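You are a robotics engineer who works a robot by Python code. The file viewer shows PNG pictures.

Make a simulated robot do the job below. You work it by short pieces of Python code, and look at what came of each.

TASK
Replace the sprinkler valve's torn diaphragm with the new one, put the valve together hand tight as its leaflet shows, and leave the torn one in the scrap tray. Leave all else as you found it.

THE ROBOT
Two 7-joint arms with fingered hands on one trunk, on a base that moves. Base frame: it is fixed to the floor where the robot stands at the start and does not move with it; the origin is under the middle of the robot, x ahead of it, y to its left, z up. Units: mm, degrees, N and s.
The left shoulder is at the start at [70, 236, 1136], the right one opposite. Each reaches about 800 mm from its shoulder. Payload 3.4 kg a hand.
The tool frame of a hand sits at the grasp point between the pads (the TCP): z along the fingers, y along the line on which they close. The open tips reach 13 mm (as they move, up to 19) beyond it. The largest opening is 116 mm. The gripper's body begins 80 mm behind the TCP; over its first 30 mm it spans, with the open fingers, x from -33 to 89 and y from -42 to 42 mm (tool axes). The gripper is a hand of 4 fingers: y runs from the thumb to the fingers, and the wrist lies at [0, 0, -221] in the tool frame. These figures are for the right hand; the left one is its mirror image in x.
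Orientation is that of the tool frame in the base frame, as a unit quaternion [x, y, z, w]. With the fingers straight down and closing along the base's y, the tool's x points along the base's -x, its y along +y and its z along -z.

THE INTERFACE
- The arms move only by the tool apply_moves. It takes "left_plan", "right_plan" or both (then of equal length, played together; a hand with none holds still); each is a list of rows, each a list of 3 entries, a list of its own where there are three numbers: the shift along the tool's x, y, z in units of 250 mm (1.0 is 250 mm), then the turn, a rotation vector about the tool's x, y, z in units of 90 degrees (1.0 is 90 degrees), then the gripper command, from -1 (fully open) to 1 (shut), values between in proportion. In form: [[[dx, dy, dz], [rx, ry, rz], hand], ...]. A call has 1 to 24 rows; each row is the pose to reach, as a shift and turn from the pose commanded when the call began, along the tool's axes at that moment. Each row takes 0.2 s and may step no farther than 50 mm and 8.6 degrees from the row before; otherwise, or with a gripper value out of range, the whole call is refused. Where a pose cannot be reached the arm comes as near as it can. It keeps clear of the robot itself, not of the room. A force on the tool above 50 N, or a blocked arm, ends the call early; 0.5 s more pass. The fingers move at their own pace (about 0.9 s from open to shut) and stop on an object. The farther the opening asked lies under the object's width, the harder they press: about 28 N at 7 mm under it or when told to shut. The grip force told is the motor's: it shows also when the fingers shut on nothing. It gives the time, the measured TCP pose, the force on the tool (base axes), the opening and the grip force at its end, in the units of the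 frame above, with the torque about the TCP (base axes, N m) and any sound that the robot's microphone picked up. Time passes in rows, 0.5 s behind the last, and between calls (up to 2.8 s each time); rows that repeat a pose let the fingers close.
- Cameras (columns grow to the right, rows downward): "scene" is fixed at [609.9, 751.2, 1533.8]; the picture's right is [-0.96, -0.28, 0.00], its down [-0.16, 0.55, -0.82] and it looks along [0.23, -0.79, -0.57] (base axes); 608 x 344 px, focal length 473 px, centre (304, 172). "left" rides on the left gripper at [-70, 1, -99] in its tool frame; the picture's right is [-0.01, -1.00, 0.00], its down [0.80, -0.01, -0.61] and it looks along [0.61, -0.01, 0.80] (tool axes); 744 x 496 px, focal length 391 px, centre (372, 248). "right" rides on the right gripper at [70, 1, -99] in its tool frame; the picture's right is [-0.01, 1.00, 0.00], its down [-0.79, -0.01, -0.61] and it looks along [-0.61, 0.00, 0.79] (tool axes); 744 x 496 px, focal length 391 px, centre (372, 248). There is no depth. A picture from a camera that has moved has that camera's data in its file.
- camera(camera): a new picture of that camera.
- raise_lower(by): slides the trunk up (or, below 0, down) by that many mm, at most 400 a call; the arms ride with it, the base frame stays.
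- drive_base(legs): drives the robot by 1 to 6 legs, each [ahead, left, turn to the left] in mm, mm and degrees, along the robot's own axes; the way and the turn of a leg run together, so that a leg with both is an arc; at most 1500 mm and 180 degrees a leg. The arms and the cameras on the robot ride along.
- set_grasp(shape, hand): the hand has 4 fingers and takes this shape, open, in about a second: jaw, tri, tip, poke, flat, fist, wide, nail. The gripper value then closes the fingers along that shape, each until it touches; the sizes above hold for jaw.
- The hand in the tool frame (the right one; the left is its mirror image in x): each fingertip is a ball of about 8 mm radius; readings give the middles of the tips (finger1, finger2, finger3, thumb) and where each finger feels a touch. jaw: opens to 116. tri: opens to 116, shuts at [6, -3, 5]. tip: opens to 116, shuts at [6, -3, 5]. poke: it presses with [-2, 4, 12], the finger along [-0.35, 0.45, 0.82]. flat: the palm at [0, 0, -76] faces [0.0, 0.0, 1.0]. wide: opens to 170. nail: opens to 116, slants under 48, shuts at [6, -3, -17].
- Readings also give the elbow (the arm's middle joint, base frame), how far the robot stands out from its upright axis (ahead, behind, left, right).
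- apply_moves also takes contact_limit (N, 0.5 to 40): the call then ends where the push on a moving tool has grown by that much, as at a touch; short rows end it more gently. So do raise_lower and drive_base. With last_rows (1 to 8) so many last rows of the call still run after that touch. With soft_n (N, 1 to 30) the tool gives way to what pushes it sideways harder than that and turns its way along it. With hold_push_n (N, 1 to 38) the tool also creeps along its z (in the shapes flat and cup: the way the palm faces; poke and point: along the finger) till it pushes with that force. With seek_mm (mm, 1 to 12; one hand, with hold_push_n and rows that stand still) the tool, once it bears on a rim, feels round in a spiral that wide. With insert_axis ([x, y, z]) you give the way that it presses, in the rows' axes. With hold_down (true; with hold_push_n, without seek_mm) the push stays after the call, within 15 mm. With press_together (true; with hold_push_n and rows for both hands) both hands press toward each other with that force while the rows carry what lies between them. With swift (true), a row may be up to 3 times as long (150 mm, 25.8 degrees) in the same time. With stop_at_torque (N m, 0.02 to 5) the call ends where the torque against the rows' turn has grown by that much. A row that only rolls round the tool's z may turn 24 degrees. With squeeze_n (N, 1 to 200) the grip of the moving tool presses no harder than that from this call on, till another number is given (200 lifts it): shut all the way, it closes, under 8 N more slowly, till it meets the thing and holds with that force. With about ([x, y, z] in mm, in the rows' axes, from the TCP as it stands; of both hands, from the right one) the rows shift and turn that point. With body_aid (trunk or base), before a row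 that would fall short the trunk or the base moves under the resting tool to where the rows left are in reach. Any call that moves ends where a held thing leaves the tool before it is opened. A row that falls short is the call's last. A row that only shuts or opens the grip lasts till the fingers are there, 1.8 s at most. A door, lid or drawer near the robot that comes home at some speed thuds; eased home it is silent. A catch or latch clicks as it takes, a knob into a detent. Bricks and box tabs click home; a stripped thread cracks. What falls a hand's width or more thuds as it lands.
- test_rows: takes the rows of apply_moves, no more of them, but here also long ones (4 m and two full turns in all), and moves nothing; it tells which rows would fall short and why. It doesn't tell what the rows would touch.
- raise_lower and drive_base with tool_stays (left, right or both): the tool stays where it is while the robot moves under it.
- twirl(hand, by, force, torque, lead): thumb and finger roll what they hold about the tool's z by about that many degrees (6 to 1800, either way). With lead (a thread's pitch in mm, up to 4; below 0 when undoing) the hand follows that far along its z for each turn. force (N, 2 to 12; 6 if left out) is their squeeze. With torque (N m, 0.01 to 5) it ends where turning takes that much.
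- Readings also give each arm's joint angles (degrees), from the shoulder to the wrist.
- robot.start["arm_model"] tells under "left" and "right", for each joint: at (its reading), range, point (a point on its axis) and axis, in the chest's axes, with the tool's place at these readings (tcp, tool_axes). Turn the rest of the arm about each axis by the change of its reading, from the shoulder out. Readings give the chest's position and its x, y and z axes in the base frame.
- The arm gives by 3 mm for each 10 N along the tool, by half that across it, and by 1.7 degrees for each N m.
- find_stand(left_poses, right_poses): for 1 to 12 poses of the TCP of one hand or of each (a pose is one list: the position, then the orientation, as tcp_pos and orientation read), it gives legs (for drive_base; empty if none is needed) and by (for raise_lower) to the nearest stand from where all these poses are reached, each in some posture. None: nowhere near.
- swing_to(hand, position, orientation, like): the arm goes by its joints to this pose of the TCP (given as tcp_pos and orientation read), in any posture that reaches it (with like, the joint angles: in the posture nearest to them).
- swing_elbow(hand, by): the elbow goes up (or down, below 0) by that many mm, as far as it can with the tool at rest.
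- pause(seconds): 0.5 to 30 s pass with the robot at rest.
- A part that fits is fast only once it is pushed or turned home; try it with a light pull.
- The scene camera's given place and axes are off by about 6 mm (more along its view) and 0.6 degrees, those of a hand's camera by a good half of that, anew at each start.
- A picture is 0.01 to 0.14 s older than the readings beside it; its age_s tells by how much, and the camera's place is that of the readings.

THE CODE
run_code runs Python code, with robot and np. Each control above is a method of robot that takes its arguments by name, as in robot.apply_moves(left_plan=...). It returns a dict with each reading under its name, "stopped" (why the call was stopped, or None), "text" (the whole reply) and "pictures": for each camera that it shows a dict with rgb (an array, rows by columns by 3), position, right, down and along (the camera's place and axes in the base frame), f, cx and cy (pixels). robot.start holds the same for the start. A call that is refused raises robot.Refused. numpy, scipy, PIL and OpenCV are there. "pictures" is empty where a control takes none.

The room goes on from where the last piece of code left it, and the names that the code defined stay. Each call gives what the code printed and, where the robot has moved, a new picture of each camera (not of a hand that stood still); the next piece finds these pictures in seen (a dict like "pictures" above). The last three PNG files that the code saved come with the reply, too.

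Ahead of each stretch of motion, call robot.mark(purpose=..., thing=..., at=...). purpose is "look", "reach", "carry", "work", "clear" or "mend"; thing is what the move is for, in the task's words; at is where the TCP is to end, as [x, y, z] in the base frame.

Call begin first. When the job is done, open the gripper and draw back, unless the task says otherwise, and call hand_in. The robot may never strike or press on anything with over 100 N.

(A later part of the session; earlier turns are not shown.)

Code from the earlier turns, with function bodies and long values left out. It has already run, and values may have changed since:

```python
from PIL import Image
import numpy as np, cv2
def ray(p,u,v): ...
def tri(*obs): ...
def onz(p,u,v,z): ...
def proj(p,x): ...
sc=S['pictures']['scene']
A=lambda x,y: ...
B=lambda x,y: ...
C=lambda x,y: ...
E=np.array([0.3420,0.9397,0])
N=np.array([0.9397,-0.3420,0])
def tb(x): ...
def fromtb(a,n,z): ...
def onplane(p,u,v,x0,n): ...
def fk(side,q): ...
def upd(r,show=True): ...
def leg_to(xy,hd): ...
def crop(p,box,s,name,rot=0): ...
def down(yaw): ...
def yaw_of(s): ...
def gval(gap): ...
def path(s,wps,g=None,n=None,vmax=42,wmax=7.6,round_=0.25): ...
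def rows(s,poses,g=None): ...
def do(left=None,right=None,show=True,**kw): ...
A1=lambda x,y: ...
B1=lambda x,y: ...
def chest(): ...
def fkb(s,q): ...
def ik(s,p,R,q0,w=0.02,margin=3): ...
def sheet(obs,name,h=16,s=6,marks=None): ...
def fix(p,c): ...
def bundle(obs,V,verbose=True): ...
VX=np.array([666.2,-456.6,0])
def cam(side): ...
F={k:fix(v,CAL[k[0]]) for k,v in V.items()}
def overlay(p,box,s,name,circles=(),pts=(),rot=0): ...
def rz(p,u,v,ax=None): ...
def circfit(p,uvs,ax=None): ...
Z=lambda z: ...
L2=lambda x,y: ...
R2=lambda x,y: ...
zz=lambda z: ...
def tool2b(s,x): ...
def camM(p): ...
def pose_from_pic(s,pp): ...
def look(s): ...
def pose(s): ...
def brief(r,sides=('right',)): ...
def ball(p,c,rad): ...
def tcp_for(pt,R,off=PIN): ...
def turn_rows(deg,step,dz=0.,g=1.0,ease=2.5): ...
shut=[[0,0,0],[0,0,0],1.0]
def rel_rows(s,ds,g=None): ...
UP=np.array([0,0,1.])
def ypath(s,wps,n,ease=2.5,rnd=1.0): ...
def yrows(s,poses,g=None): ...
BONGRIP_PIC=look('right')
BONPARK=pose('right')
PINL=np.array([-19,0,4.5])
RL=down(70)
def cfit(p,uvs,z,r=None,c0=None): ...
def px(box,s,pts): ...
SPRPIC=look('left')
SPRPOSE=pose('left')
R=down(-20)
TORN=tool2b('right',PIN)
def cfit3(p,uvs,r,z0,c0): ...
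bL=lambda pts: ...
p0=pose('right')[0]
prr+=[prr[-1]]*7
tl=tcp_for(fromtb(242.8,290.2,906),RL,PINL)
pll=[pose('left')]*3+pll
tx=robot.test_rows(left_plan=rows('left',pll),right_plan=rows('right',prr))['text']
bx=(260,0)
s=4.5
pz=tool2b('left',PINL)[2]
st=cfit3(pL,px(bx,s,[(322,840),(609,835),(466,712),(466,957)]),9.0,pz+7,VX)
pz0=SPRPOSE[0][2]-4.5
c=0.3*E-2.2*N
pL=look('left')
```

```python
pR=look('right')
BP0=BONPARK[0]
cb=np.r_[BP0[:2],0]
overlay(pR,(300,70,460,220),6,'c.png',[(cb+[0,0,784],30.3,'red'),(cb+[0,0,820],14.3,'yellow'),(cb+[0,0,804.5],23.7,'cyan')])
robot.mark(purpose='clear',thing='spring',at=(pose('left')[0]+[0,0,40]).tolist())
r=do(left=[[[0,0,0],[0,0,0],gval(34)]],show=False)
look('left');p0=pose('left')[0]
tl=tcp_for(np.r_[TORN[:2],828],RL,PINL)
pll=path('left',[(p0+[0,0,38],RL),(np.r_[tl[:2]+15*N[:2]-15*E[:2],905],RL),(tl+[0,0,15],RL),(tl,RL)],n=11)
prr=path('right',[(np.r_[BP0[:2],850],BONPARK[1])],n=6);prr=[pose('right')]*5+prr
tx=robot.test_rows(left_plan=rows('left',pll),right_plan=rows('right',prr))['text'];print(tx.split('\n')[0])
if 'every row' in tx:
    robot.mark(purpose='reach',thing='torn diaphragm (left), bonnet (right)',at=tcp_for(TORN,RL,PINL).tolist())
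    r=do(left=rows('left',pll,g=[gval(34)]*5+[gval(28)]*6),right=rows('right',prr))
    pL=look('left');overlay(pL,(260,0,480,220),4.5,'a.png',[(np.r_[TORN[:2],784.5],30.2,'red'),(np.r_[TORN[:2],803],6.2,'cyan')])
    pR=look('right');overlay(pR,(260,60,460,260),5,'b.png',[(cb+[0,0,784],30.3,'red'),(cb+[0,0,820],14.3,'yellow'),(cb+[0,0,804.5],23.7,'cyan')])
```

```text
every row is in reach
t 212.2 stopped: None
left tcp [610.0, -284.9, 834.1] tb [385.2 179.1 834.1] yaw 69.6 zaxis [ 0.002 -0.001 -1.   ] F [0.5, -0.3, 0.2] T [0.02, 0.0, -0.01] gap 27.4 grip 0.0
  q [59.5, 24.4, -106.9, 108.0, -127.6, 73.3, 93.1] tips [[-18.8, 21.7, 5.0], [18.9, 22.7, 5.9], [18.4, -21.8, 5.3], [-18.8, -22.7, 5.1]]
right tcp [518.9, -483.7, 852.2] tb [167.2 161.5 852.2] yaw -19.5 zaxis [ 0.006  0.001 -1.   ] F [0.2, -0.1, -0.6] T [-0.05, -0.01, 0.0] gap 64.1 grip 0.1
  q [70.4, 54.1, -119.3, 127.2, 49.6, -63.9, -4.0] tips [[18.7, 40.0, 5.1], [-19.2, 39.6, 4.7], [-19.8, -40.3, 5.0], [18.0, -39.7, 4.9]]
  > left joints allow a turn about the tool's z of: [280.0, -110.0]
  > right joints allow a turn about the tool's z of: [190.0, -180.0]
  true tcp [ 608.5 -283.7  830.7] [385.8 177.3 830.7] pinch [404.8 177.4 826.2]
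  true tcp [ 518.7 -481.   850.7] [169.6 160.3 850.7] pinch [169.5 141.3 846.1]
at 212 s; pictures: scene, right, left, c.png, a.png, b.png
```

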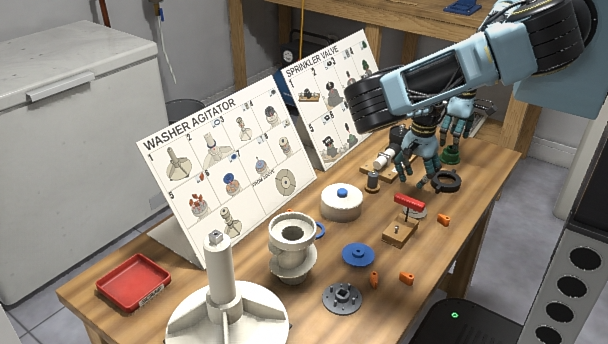

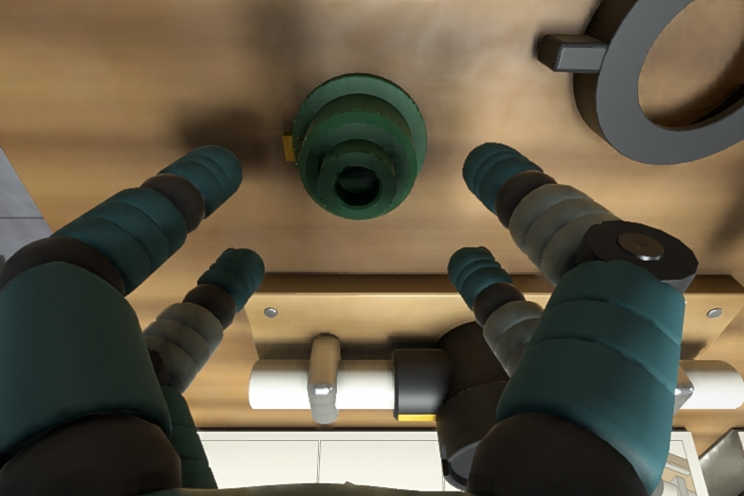

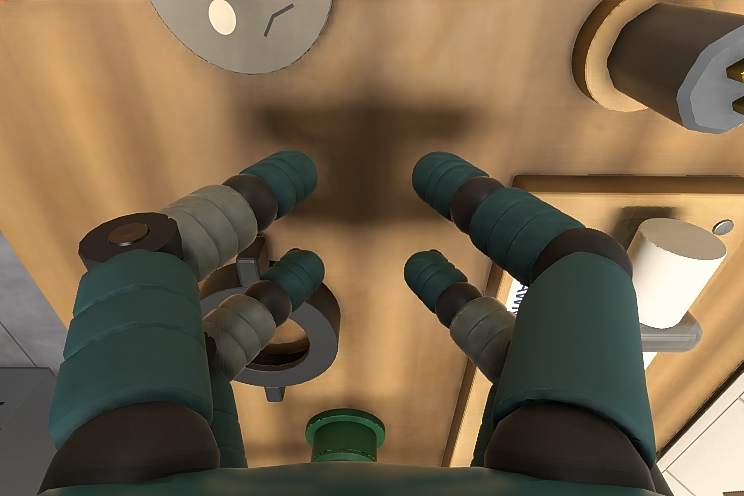

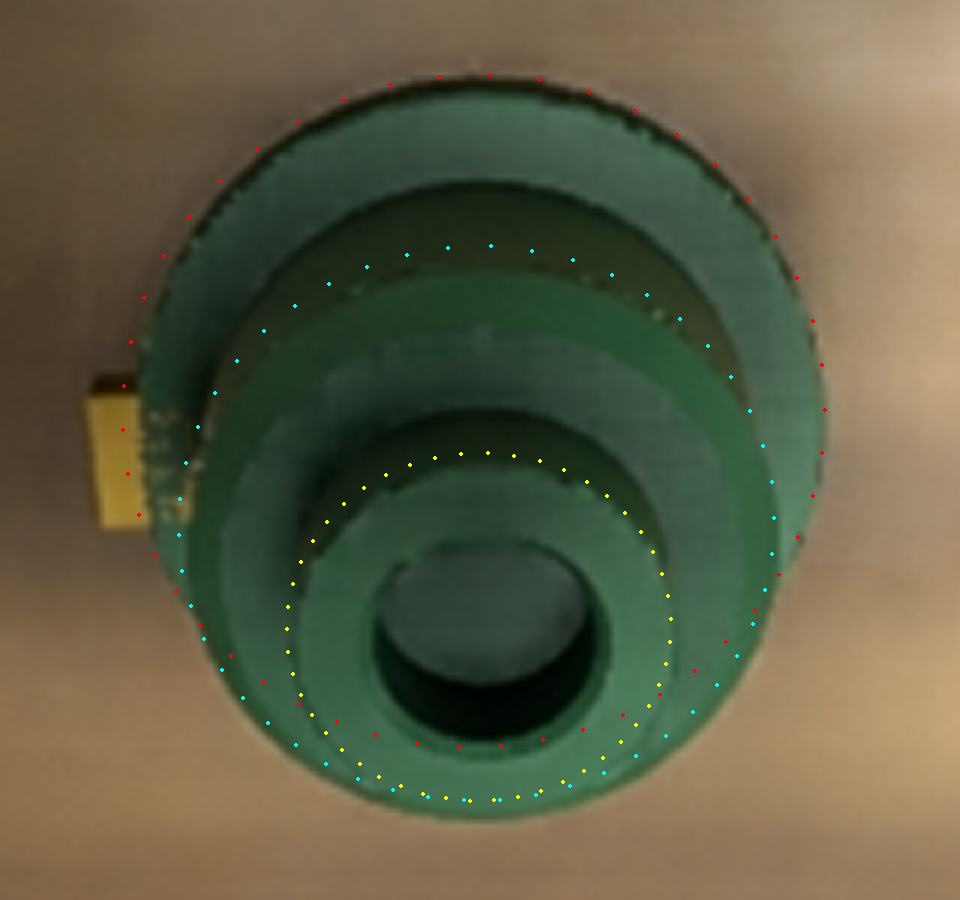

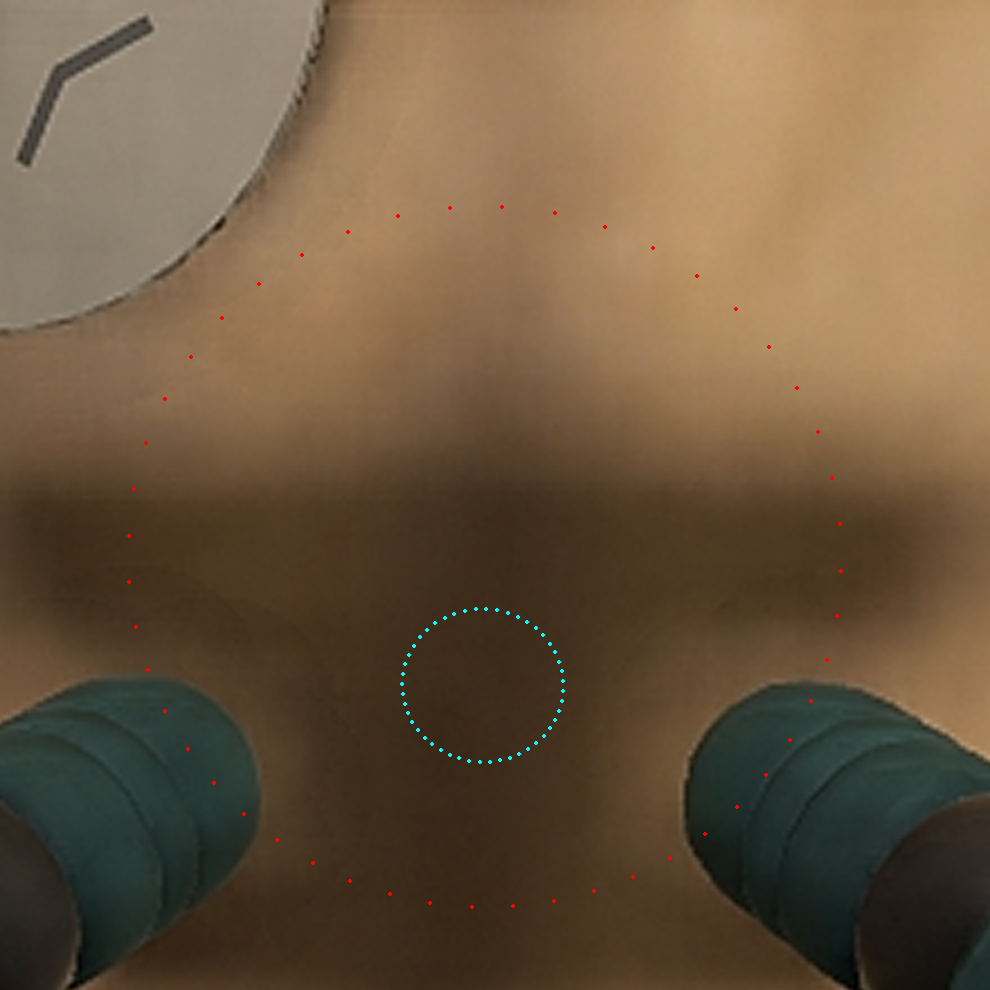

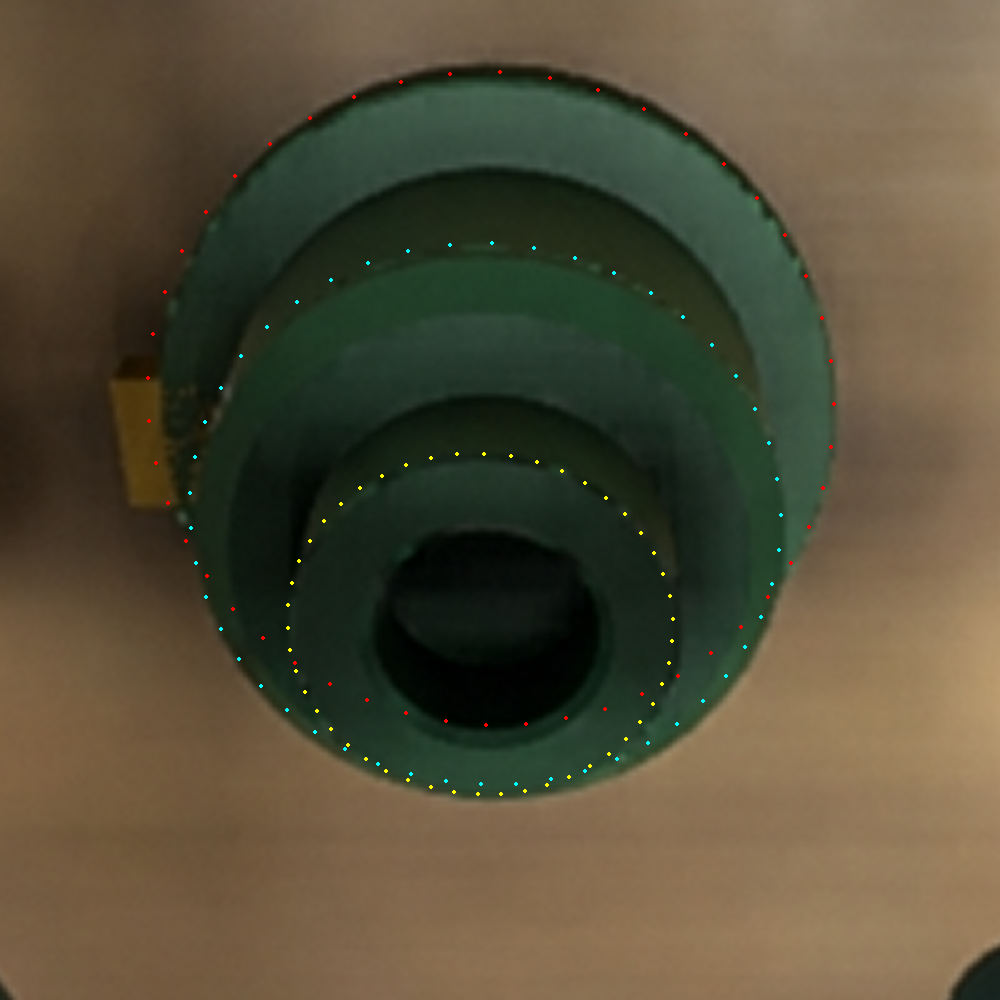

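```python
print(r['text'])
pL=look('left')
tn=cfit(pL,[(151,0),(170,33),(200,58),(250,73),(300,57),(322,30),(331,0)],784.5,30.2,fromtb(450,130,0))
s2=robot.camera(camera='scene')['pictures']['scene']
a=Image.fromarray(sc['rgb']).crop((300,100,520,320)).resize((770,770),Image.BICUBIC);b=Image.fromarray(s2['rgb']).crop((300,100,520,320)).resize((770,770),Image.BICUBIC)
im=Image.new('RGB',(1540,770));im.paste(a,(0,0));im.paste(b,(770,0));im.save('a.png')
overlay(pL,(120,0,360,120),5,'b.png',[(tn,30.2,'red')])
```

```text
t: 212.2
left_tcp_pos: [610.0, -284.9, 834.1]
left_orientation: [-0.573, 0.82, -0.002, 0.0]
left_ft_force: [0.5, -0.3, 0.2]
left_wrist_torque: [0.02, 0.0, -0.01]
left_finger_gap: 27.4
left_grip_force: 0.0
left_shape: jaw
left_fingertips: [[-18.8, 21.7, 5.0], [18.9, 22.7, 5.9], [18.4, -21.8, 5.3], [-18.8, -22.7, 5.1]]
left_joint angles: [59.5, 24.4, -106.9, 108.0, -127.6, 73.3, 93.1]
left_elbow: [697.2, -12.4, 1159.8]
right_tcp_pos: [518.9, -483.7, 852.2]
right_orientation: [0.171, 0.985, 0.002, 0.002]
right_ft_force: [0.2, -0.1, -0.6]
right_wrist_torque: [-0.05, -0.01, 0.0]
right_finger_gap: 64.1
right_grip_force: 0.1
right_shape: jaw
right_fingertips: [[18.7, 40.0, 5.1], [-19.2, 39.6, 4.7], [-19.8, -40.3, 5.0], [18.0, -39.7, 4.9]]
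right_joint angles: [70.4, 54.1, -119.3, 127.2, 49.6, -63.9, -4.0]
right_elbow: [389.8, -714.3, 1223.4]
left joints allow a turn about the tool's z of: [280.0, -110.0]
right joints allow a turn about the tool's z of: [190.0, -180.0]
trunk travel left (down, up): [-804.0, 136.0]
robot x, y, heading: [319.1, -220.0, -19.6]
stands out: [369.0, 263.0, 387.0, 514.0]
chest position: [318.3, -219.5, 1296.8]
chest axes: [[0.9415, -0.3369, -0.0022], [0.3369, 0.9415, 0.0006], [0.0018, -0.0013, 1.0]]
  centre tb [454.7 137.5 784.5] r 30.2 res [-0.7  0.5  0.3 -0.2 -0.   0.1 -0.2]
at 212 s; pictures: a.png, b.png
```

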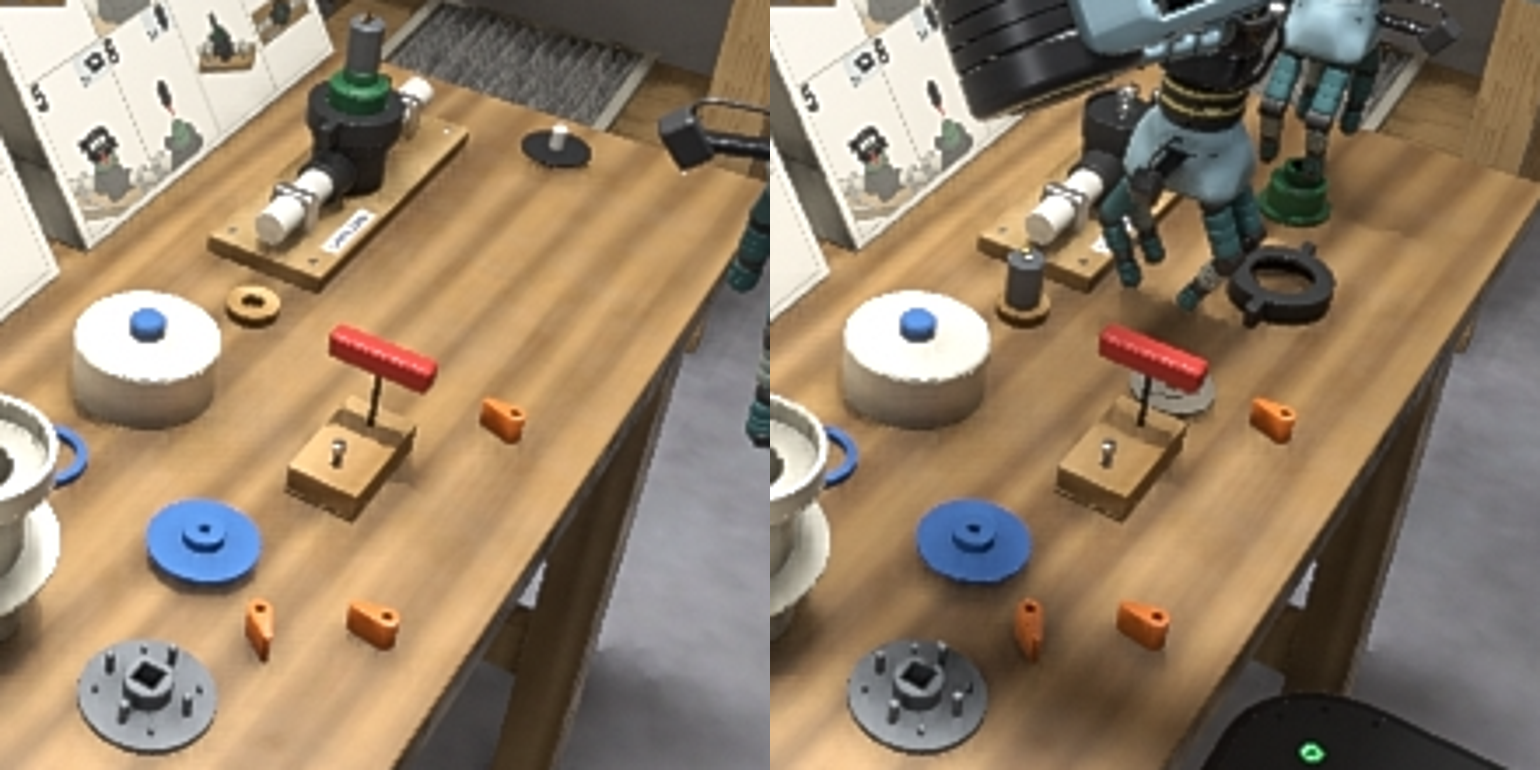

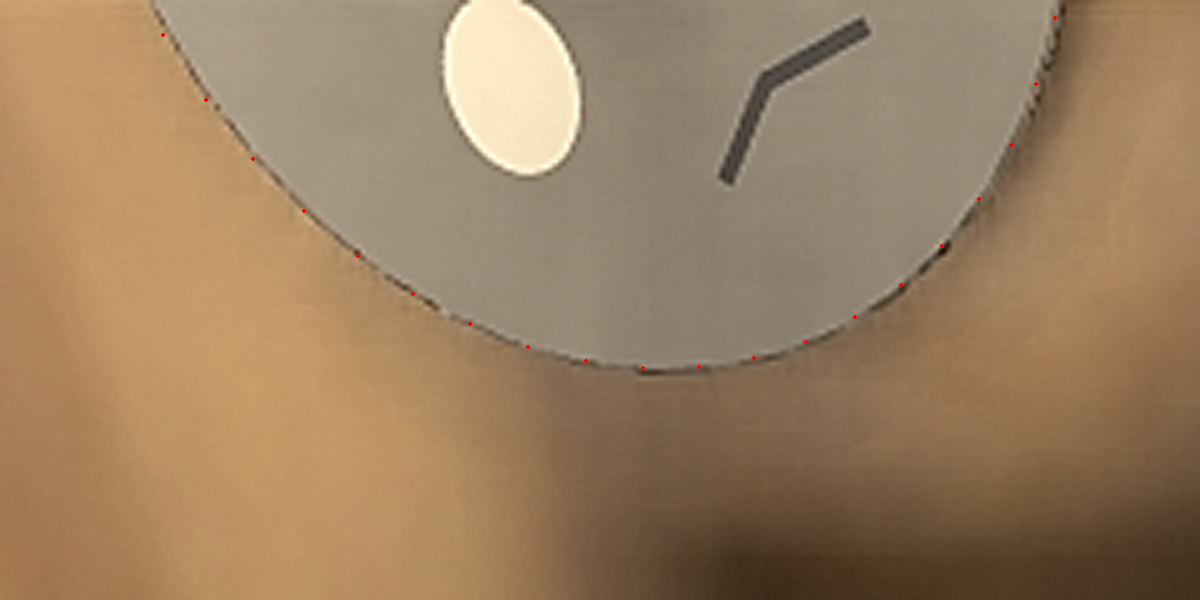

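```python
for n,o in dict(endA=((F['l2'],186,98),(F['l1'],217,221)),endB=((F['l2'],279,98),(F['l1'],205,166))).items():
    x,e=tri(*o);print(n,tb(x),e)
print([tb(onz(F['l2'],u,v,880)) for u,v in ((184,84),(184,110),(281,84),(281,110))])
print('block',[tb(onz(F['l2'],u,v,810)) for u,v in ((224,82),(284,82))],'pawl',tb(onz(F['l2'],202,149,790)))
```

```text
endA [523.4  97.6 864.5] [0.4, 0.4]
endB [522.6 168.1 859.5] [0.8, 0.8]
[array([537.6, 105.5, 880. ]), array([519.2, 100.3, 880. ]), array([538.1, 174.7, 880. ]), array([519.7, 172.3, 880. ])]
block [array([521.2, 109.6, 810. ]), array([521.5, 162.5, 810. ])] pawl [450.1  65.2 790. ]
at 212 s; pictures: none, as the robot has not moved
```

```python
look('left');pR=look('right')
cb=cfit(pR,px((260,60),5,[(290,625),(682,625),(486,458),(486,797)]),820,14.3,BP0)
cb2=cfit(pR,px((260,60),5,[(162,380),(836,400),(497,80),(260,170),(740,180)]),784,30,BP0)
RL2=down(100)
tl=tcp_for(np.r_[tn[:2],824],RL2,PINL)
pll=path('left',[(tl+[0,0,3],RL2)],n=6)
prr=path('right',[(np.r_[(cb[:2]+cb2[:2])/2,801.5],BONPARK[1])],n=6)
tx=robot.test_rows(left_plan=rows('left',pll),right_plan=rows('right',prr))['text'];print(tx.split('\n')[0])
if 'every row' in tx:
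    robot.mark(purpose='mend',thing='torn diaphragm, found 6 cm away',at=tcp_for(np.r_[tn[:2],800],RL2,PINL).tolist())
    r=do(left=rows('left',pll),right=rows('right',prr,g=gval(58)))
    pL=look('left');overlay(pL,(260,0,480,220),4.5,'a.png',[(np.r_[tn[:2],784.5],30.2,'red'),(np.r_[tn[:2],803],6.2,'cyan')])
```

```text
centre tb [170.  161.4 820. ] r 14.3 res [ 0.3  0.3 -0.1 -0. ]
  centre tb [170.3 161.5 784. ] r 30.0 res [-0.2 -0.2  0.  -0.   0. ]
every row is in reach
t 213.9 stopped: None
left tcp [597.9, -224.7, 834.4] tb [437.6 147.1 834.4] yaw 100.2 zaxis [ 0.002 -0.002 -1.   ] F [0.6, -0.7, 0.3] T [0.02, 0.0, -0.02] gap 27.4 grip 0.1
  q [54.0, 36.9, -105.1, 119.0, -135.0, 75.2, 122.3] tips [[-18.8, 21.7, 5.0], [18.9, 22.7, 5.9], [18.4, -21.8, 5.3], [-18.8, -22.7, 5.1]]
right tcp [518.1, -481.5, 803.4] tb [169.  159.9 803.4] yaw -19.5 zaxis [ 0.003 -0.004 -1.   ] F [-0.1, -0.9, -0.6] T [0.0, 0.02, 0.0] gap 57.2 grip 0.1
  q [64.5, 49.1, -120.1, 118.1, 45.8, -59.2, -3.3] tips [[19.2, 37.4, 5.4], [-18.6, 36.5, 3.6], [-19.1, -37.0, 4.4], [17.8, -36.9, 4.8]]
  > left joints allow a turn about the tool's z of: [320.0, -80.0]
  > right joints allow a turn about the tool's z of: [260.0, -180.0]
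  true tcp [ 597.5 -224.5  832.8] [437.6 146.6 832.8] pinch [454.1 137.1 828.2]
  true tcp [ 519.7 -481.3  802.6] [169.7 161.4 802.6] pinch [169.6 142.4 798. ]
at 214 s; pictures: scene, right, left, a.png
```

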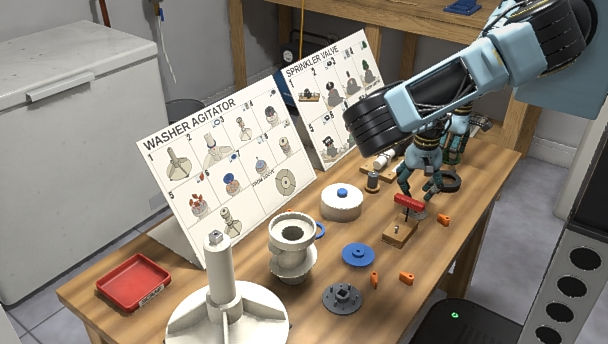

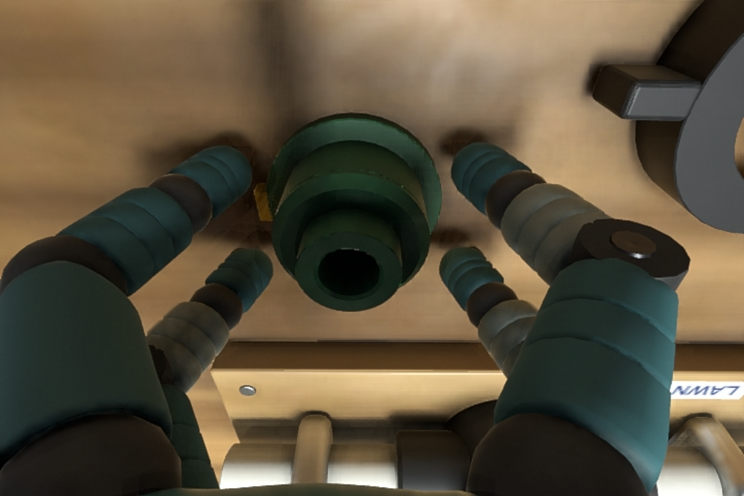

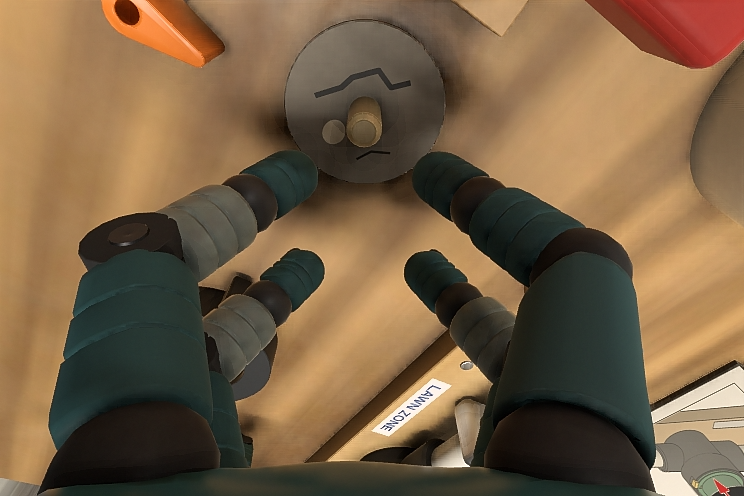

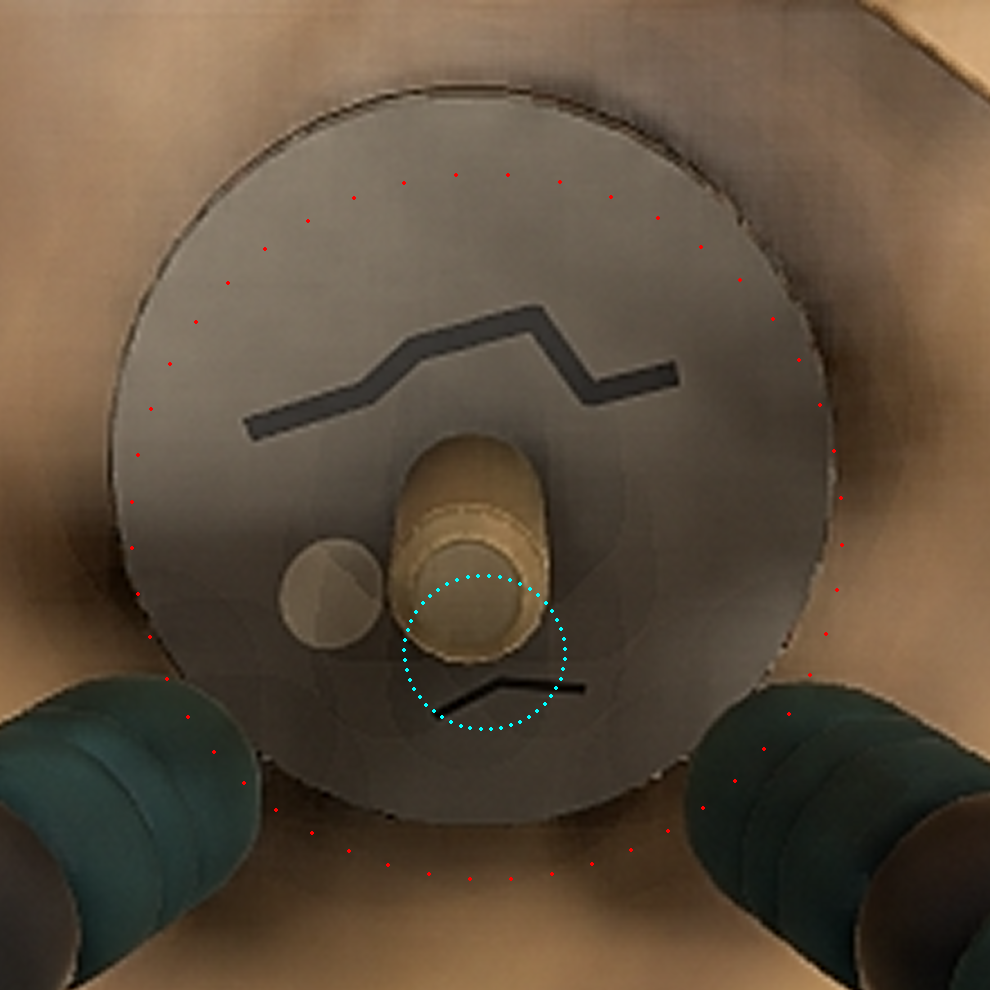

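```python
pL=look('left')
bx=(260,0)
c1=cfit(pL,px(bx,4.5,[(389,584),(551,584),(470,505),(470,663)]),803,6.2,tn)
c2=cfit(pL,px(bx,4.5,[(114,460),(834,460),(474,96),(474,824)]),784.5,30.2,tn)
cfit3(pL,px(bx,4.5,[(114,460),(834,460),(474,96),(474,824)]),30.2,784.5,tn)
overlay(pL,(260,0,480,220),3,'b.png',[(c2,30.2,'red'),(c1,6.2,'cyan')])
tl=tcp_for(np.r_[(c1[:2]+c2[:2])/2,801],RL2,PINL)
r=do(left=rows('left',path('left',[(tl+[0,0,15],RL2),(tl,RL2)],n=6),g=gval(24)),contact_limit=4)
pL=look('left');pc=tool2b('left',PINL)
overlay(pL,(260,20,480,240),4.5,'a.png',[(np.r_[pc[:2],784.5],30.2,'red'),(np.r_[pc[:2],803],6.2,'cyan')])
```

```text
centre tb [458.8 133.8 803. ] r 6.2 res [-0.1 -0.1 -0.1 -0.1]
  centre tb [458.9 133.9 784.5] r 30.2 res [-0.3 -0.3 -0.4 -0.5]
  centre tb [458.4 134.1 782.7] res [ 0.1  0.1 -0.1 -0. ]
t 216.4 stopped: None
left tcp [596.4, -219.6, 804.9] tb [441.9 144.  804.9] yaw 100.2 zaxis [-0.001  0.006 -1.   ] F [0.8, -1.5, 0.1] T [0.01, 0.0, 0.04] gap 24.2 grip 0.0
  q [51.4, 35.9, -106.3, 114.5, -137.1, 72.3, 121.2] tips [[-19.1, 20.3, 4.5], [18.7, 20.8, 5.0], [19.3, -20.5, 4.1], [-19.3, -19.1, 4.6]]
  > left joints allow a turn about the tool's z of: [320.0, -80.0]
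  true tcp [ 596.9 -219.   805.8] [442.6 144.3 805.8] pinch [459.1 134.7 801.4]
at 216 s; pictures: scene, left, b.png, a.png
```

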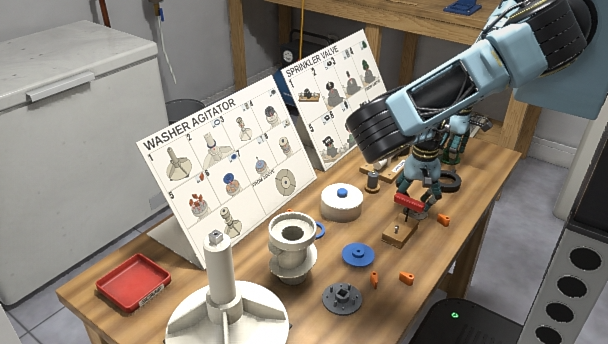

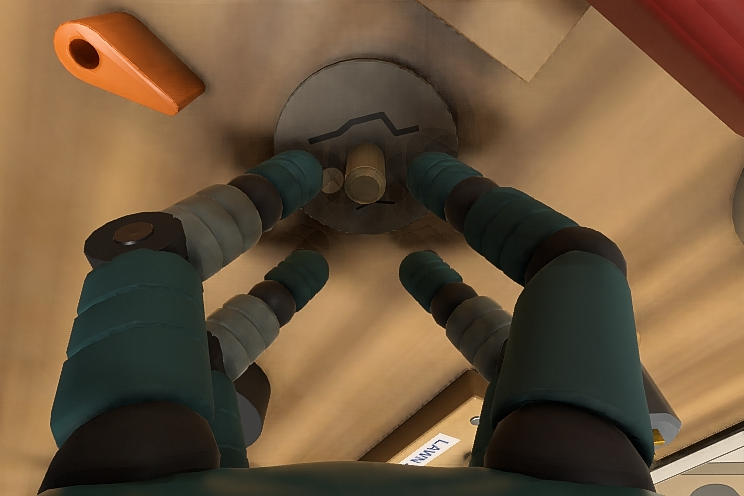

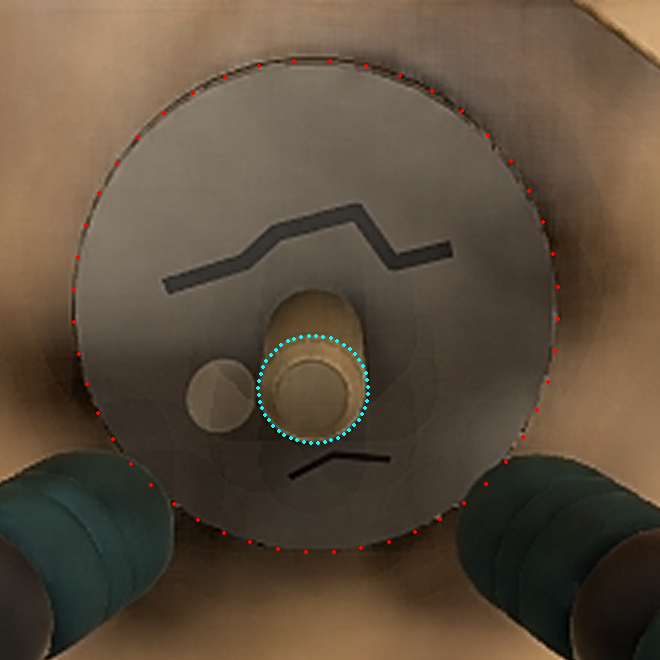

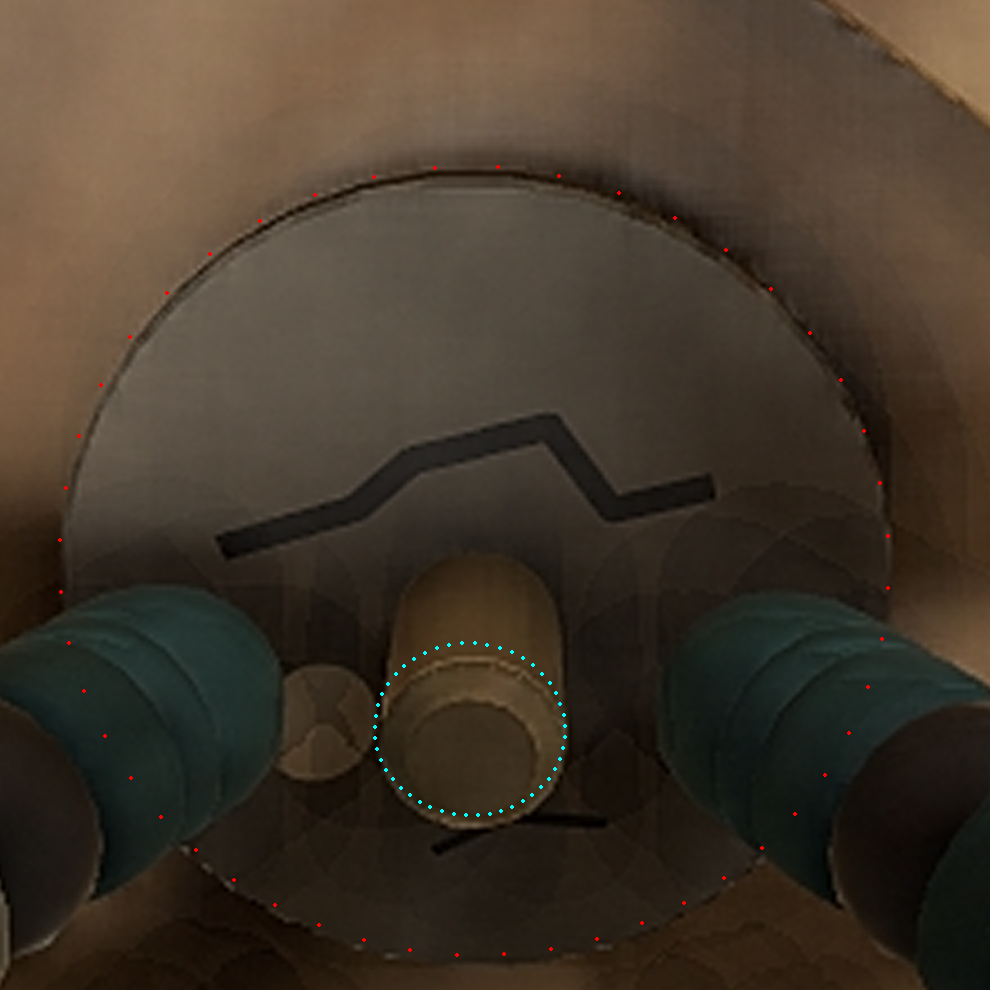

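```python
robot.mark(purpose='reach',thing='torn diaphragm (left), bonnet (right)',at=(pose('left')[0]-[0,0,2]).tolist())
a=[[0.8/250,0,2.2/250],[0,0,0],gval(20)]
r=do(left=[a,[a[0],a[1],1.0],[a[0],a[1],1.0]],right=[[[0,0,0],[0,0,0],gval(50)],shut,shut],squeeze_n=22,show=False)
r=do(left=[shut],right=[shut])
pR=look('right');crop(pR,(220,60,480,330),3.5,'a.png');crop(BONGRIP_PIC,(220,60,480,330),3.5,'b.png')
```

```text
t 218.8 stopped: None
left tcp [596.7, -219.8, 803.0] tb [441.8 144.3 803. ] yaw 100.1 zaxis [-0.003  0.007 -1.   ] F [-0.7, -0.6, 0.1] T [0.0, 0.01, 0.02] gap 7.0 grip 21.8
  q [51.3, 35.8, -106.3, 114.0, -137.1, 72.1, 121.1] tips [[-18.7, 11.0, 3.7], [19.8, 5.2, 2.9], [19.5, -6.3, 3.0], [-19.4, -10.4, 2.3]]
right tcp [518.1, -481.6, 803.3] tb [168.9 160.  803.3] yaw -19.5 zaxis [ 0.003 -0.004 -1.   ] F [0.4, -0.3, 0.8] T [-0.02, -0.01, -0.01] gap 30.3 grip 22.5
  q [64.5, 49.2, -120.1, 118.1, 45.7, -59.2, -3.3] tips [[19.0, 21.7, 3.6], [-19.7, 21.7, 3.9], [-18.9, -21.3, 4.0], [18.8, -19.9, 3.1]]
  > left_mean force: [0.34, 0.0, 0.05]
  > left_touch: [[-19.0, 5.5, 3.6], -, -, [-18.5, -4.7, 3.1]]
  > right_mean force: [-0.45, -0.17, 0.16]
  > right_touch: [[15.4, 17.2, 4.9], [-16.9, 17.0, 4.6], [-16.1, -16.9, 4.1], [15.6, -17.2, 3.9]]
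  > left joints allow a turn about the tool's z of: [320.0, -80.0]
  > right joints allow a turn about the tool's z of: [260.0, -180.0]
  true tcp [ 597.6 -220.5  803.7] [441.5 145.4 803.7] pinch [457.9 135.9 799.3]
  true tcp [ 519.8 -481.3  802.5] [169.7 161.4 802.5] pinch [169.5 142.5 797.9]
at 219 s; pictures: scene, right, left, a.png, b.png
```

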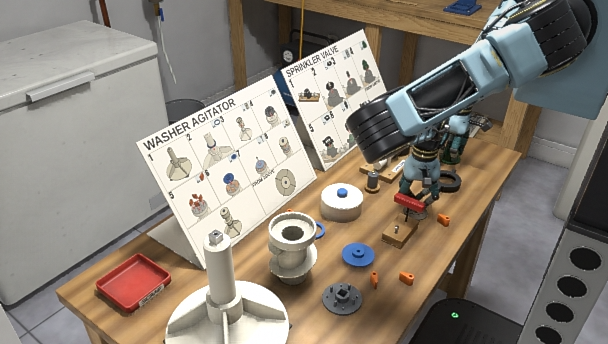

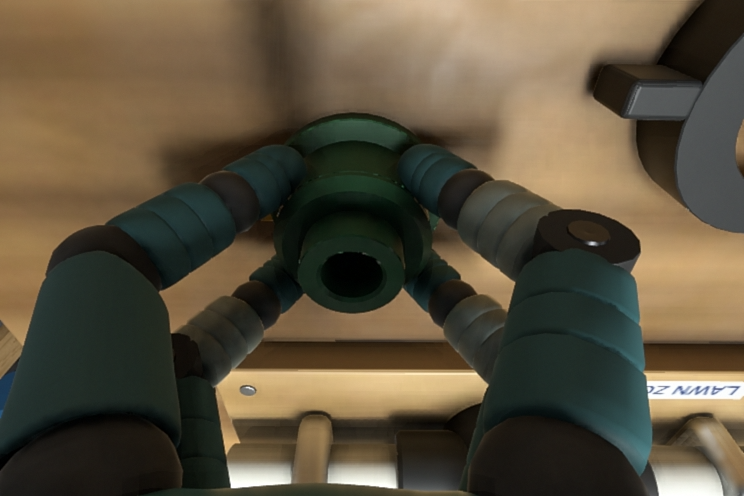

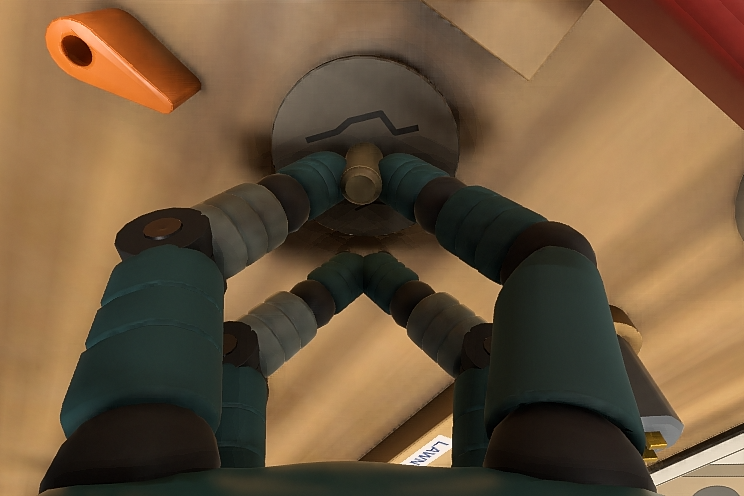

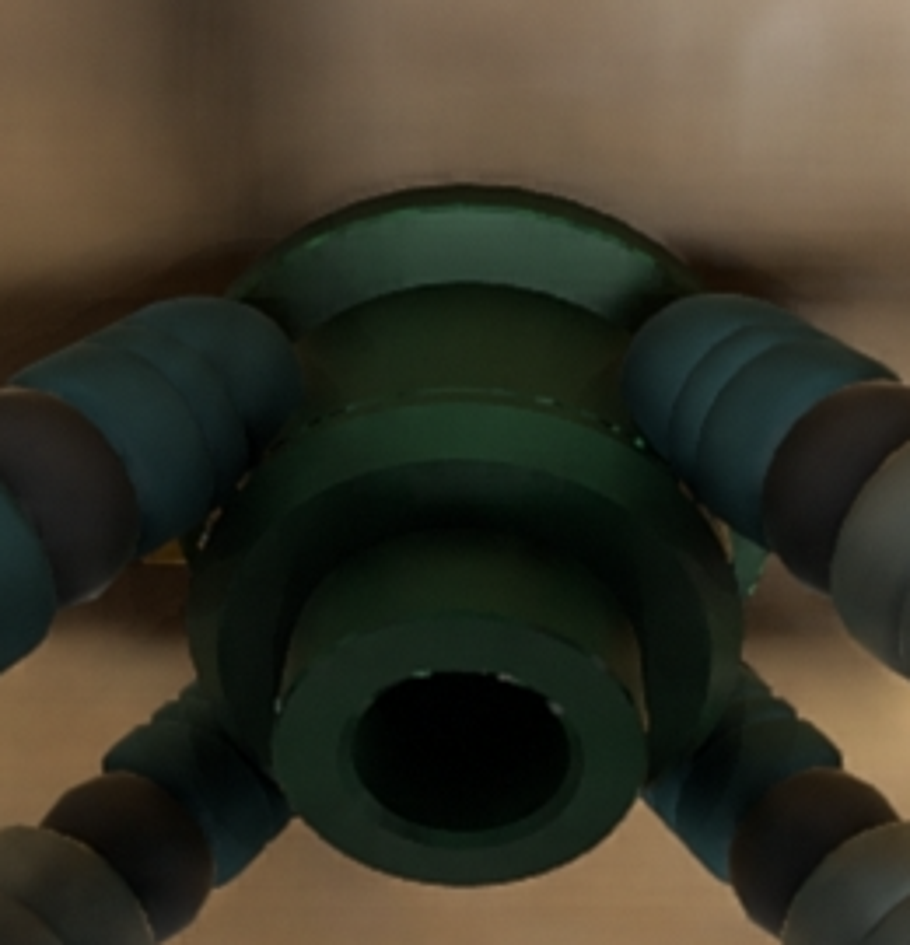

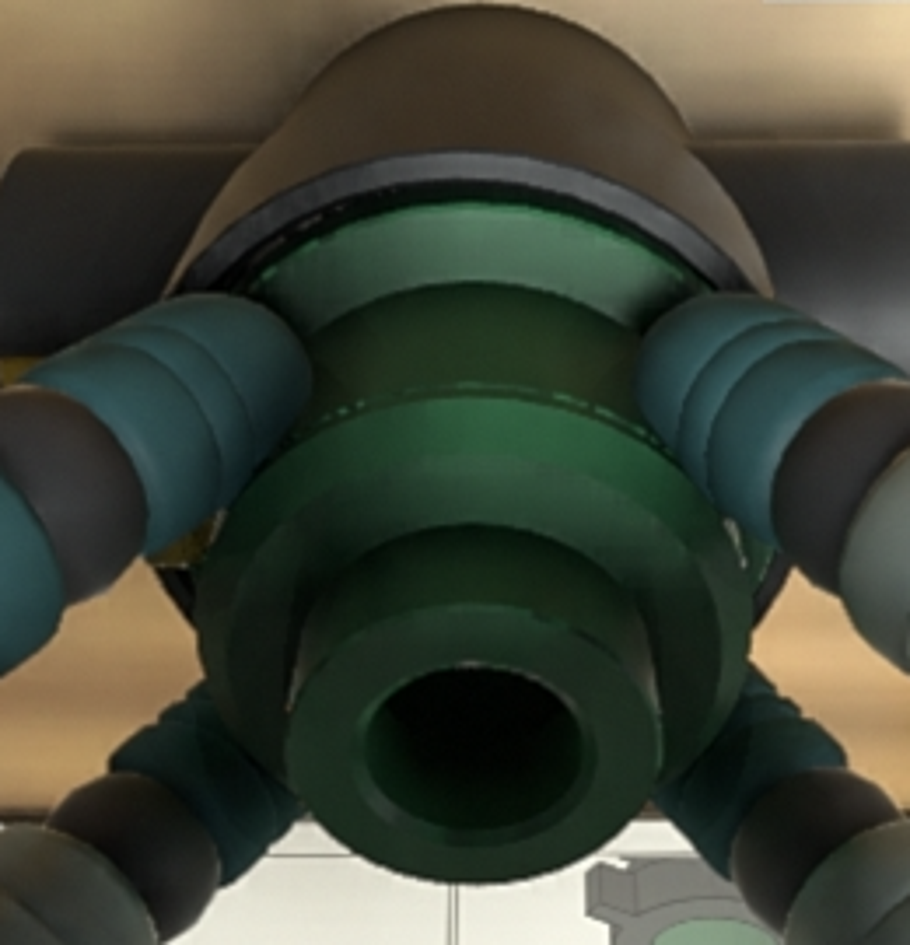

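```python
look('left');look('right')
pl0=pose('left')[0];pr0,Rb=pose('right');R=down(-20)
pll=path('left',[(pl0+[0,0,70]-6*E,RL2),(pl0+[0,0,140]+15*N,down(92)),(fromtb(600,262,1045),RL)],n=13)
prr=path('right',[(pr0+[0,0,60],Rb),(fromtb(195,205,930),R),(Z(932)+0.5*E,R),(Z(914)+0.5*E,R)],n=13)
tx=robot.test_rows(left_plan=rows('left',pll),right_plan=rows('right',prr))['text'];print(tx.split('\n')[0])
if 'every row' in tx:
    robot.mark(purpose='carry',thing='bonnet onto the valve',at=Z(884).tolist())
    r=do(left=rows('left',pll),right=rows('right',prr))
    pR=look('right');crop(pR,(220,20,480,330),3.5,'a.png')
    pL=look('left');u=proj(pL,Z(880));print(u);overlay(pL,(u[0]-55,u[1]-55,u[0]+55,u[1]+60),8,'b.png',rot=180)
```

```text
every row is in reach
t 222.9 stopped: None
left tcp [761.1, -111.0, 1045.1] tb [ 600.3  261.6 1045.1] yaw 70.0 zaxis [ 0.    -0.003 -1.   ] F [-0.8, 0.0, -0.5] T [-0.02, -0.03, -0.03] gap 6.4 grip 10.1
  q [78.6, 70.9, -83.7, 126.7, -95.8, 88.3, 55.6] tips [[-18.7, 11.0, 3.7], [19.0, 5.8, 2.8], [19.5, -6.3, 3.0], [-18.7, -11.0, 4.3]]
right tcp [667.1, -458.5, 913.8] tb [241.6 292.1 913.8] yaw -19.9 zaxis [-0.005 -0.005 -1.   ] F [-0.7, -0.4, -0.7] T [-0.02, 0.01, -0.03] gap 29.8 grip 22.0
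  q [78.6, 35.3, -106.1, 105.1, 74.3, -71.3, -15.8] tips [[19.6, 20.4, 4.3], [-19.7, 21.7, 3.9], [-18.9, -21.3, 4.0], [18.8, -19.9, 3.1]]
  > left_touch: [[-19.9, 6.1, 3.4], -, -, [-20.3, -5.5, 3.9]]
  > right_touch: [[16.0, 16.2, 3.3], [-16.0, 17.4, 4.0], [-16.5, -17.5, 3.8], [15.1, -16.9, 3.2]]
  > left joints allow a turn about the tool's z of: [220.0, -110.0]
  > right joints allow a turn about the tool's z of: [190.0, -150.0]
  true tcp [ 761.7 -110.6 1045. ] [ 600.8  262.  1045. ] pinch [ 619.8  262.  1040.4]
  true tcp [ 668.1 -457.3  911.8] [243.  292.7 911.8] pinch [243.  273.7 907.3]
[390.20097741 400.29893476]
at 223 s; pictures: scene, right, left, a.png, b.png
```

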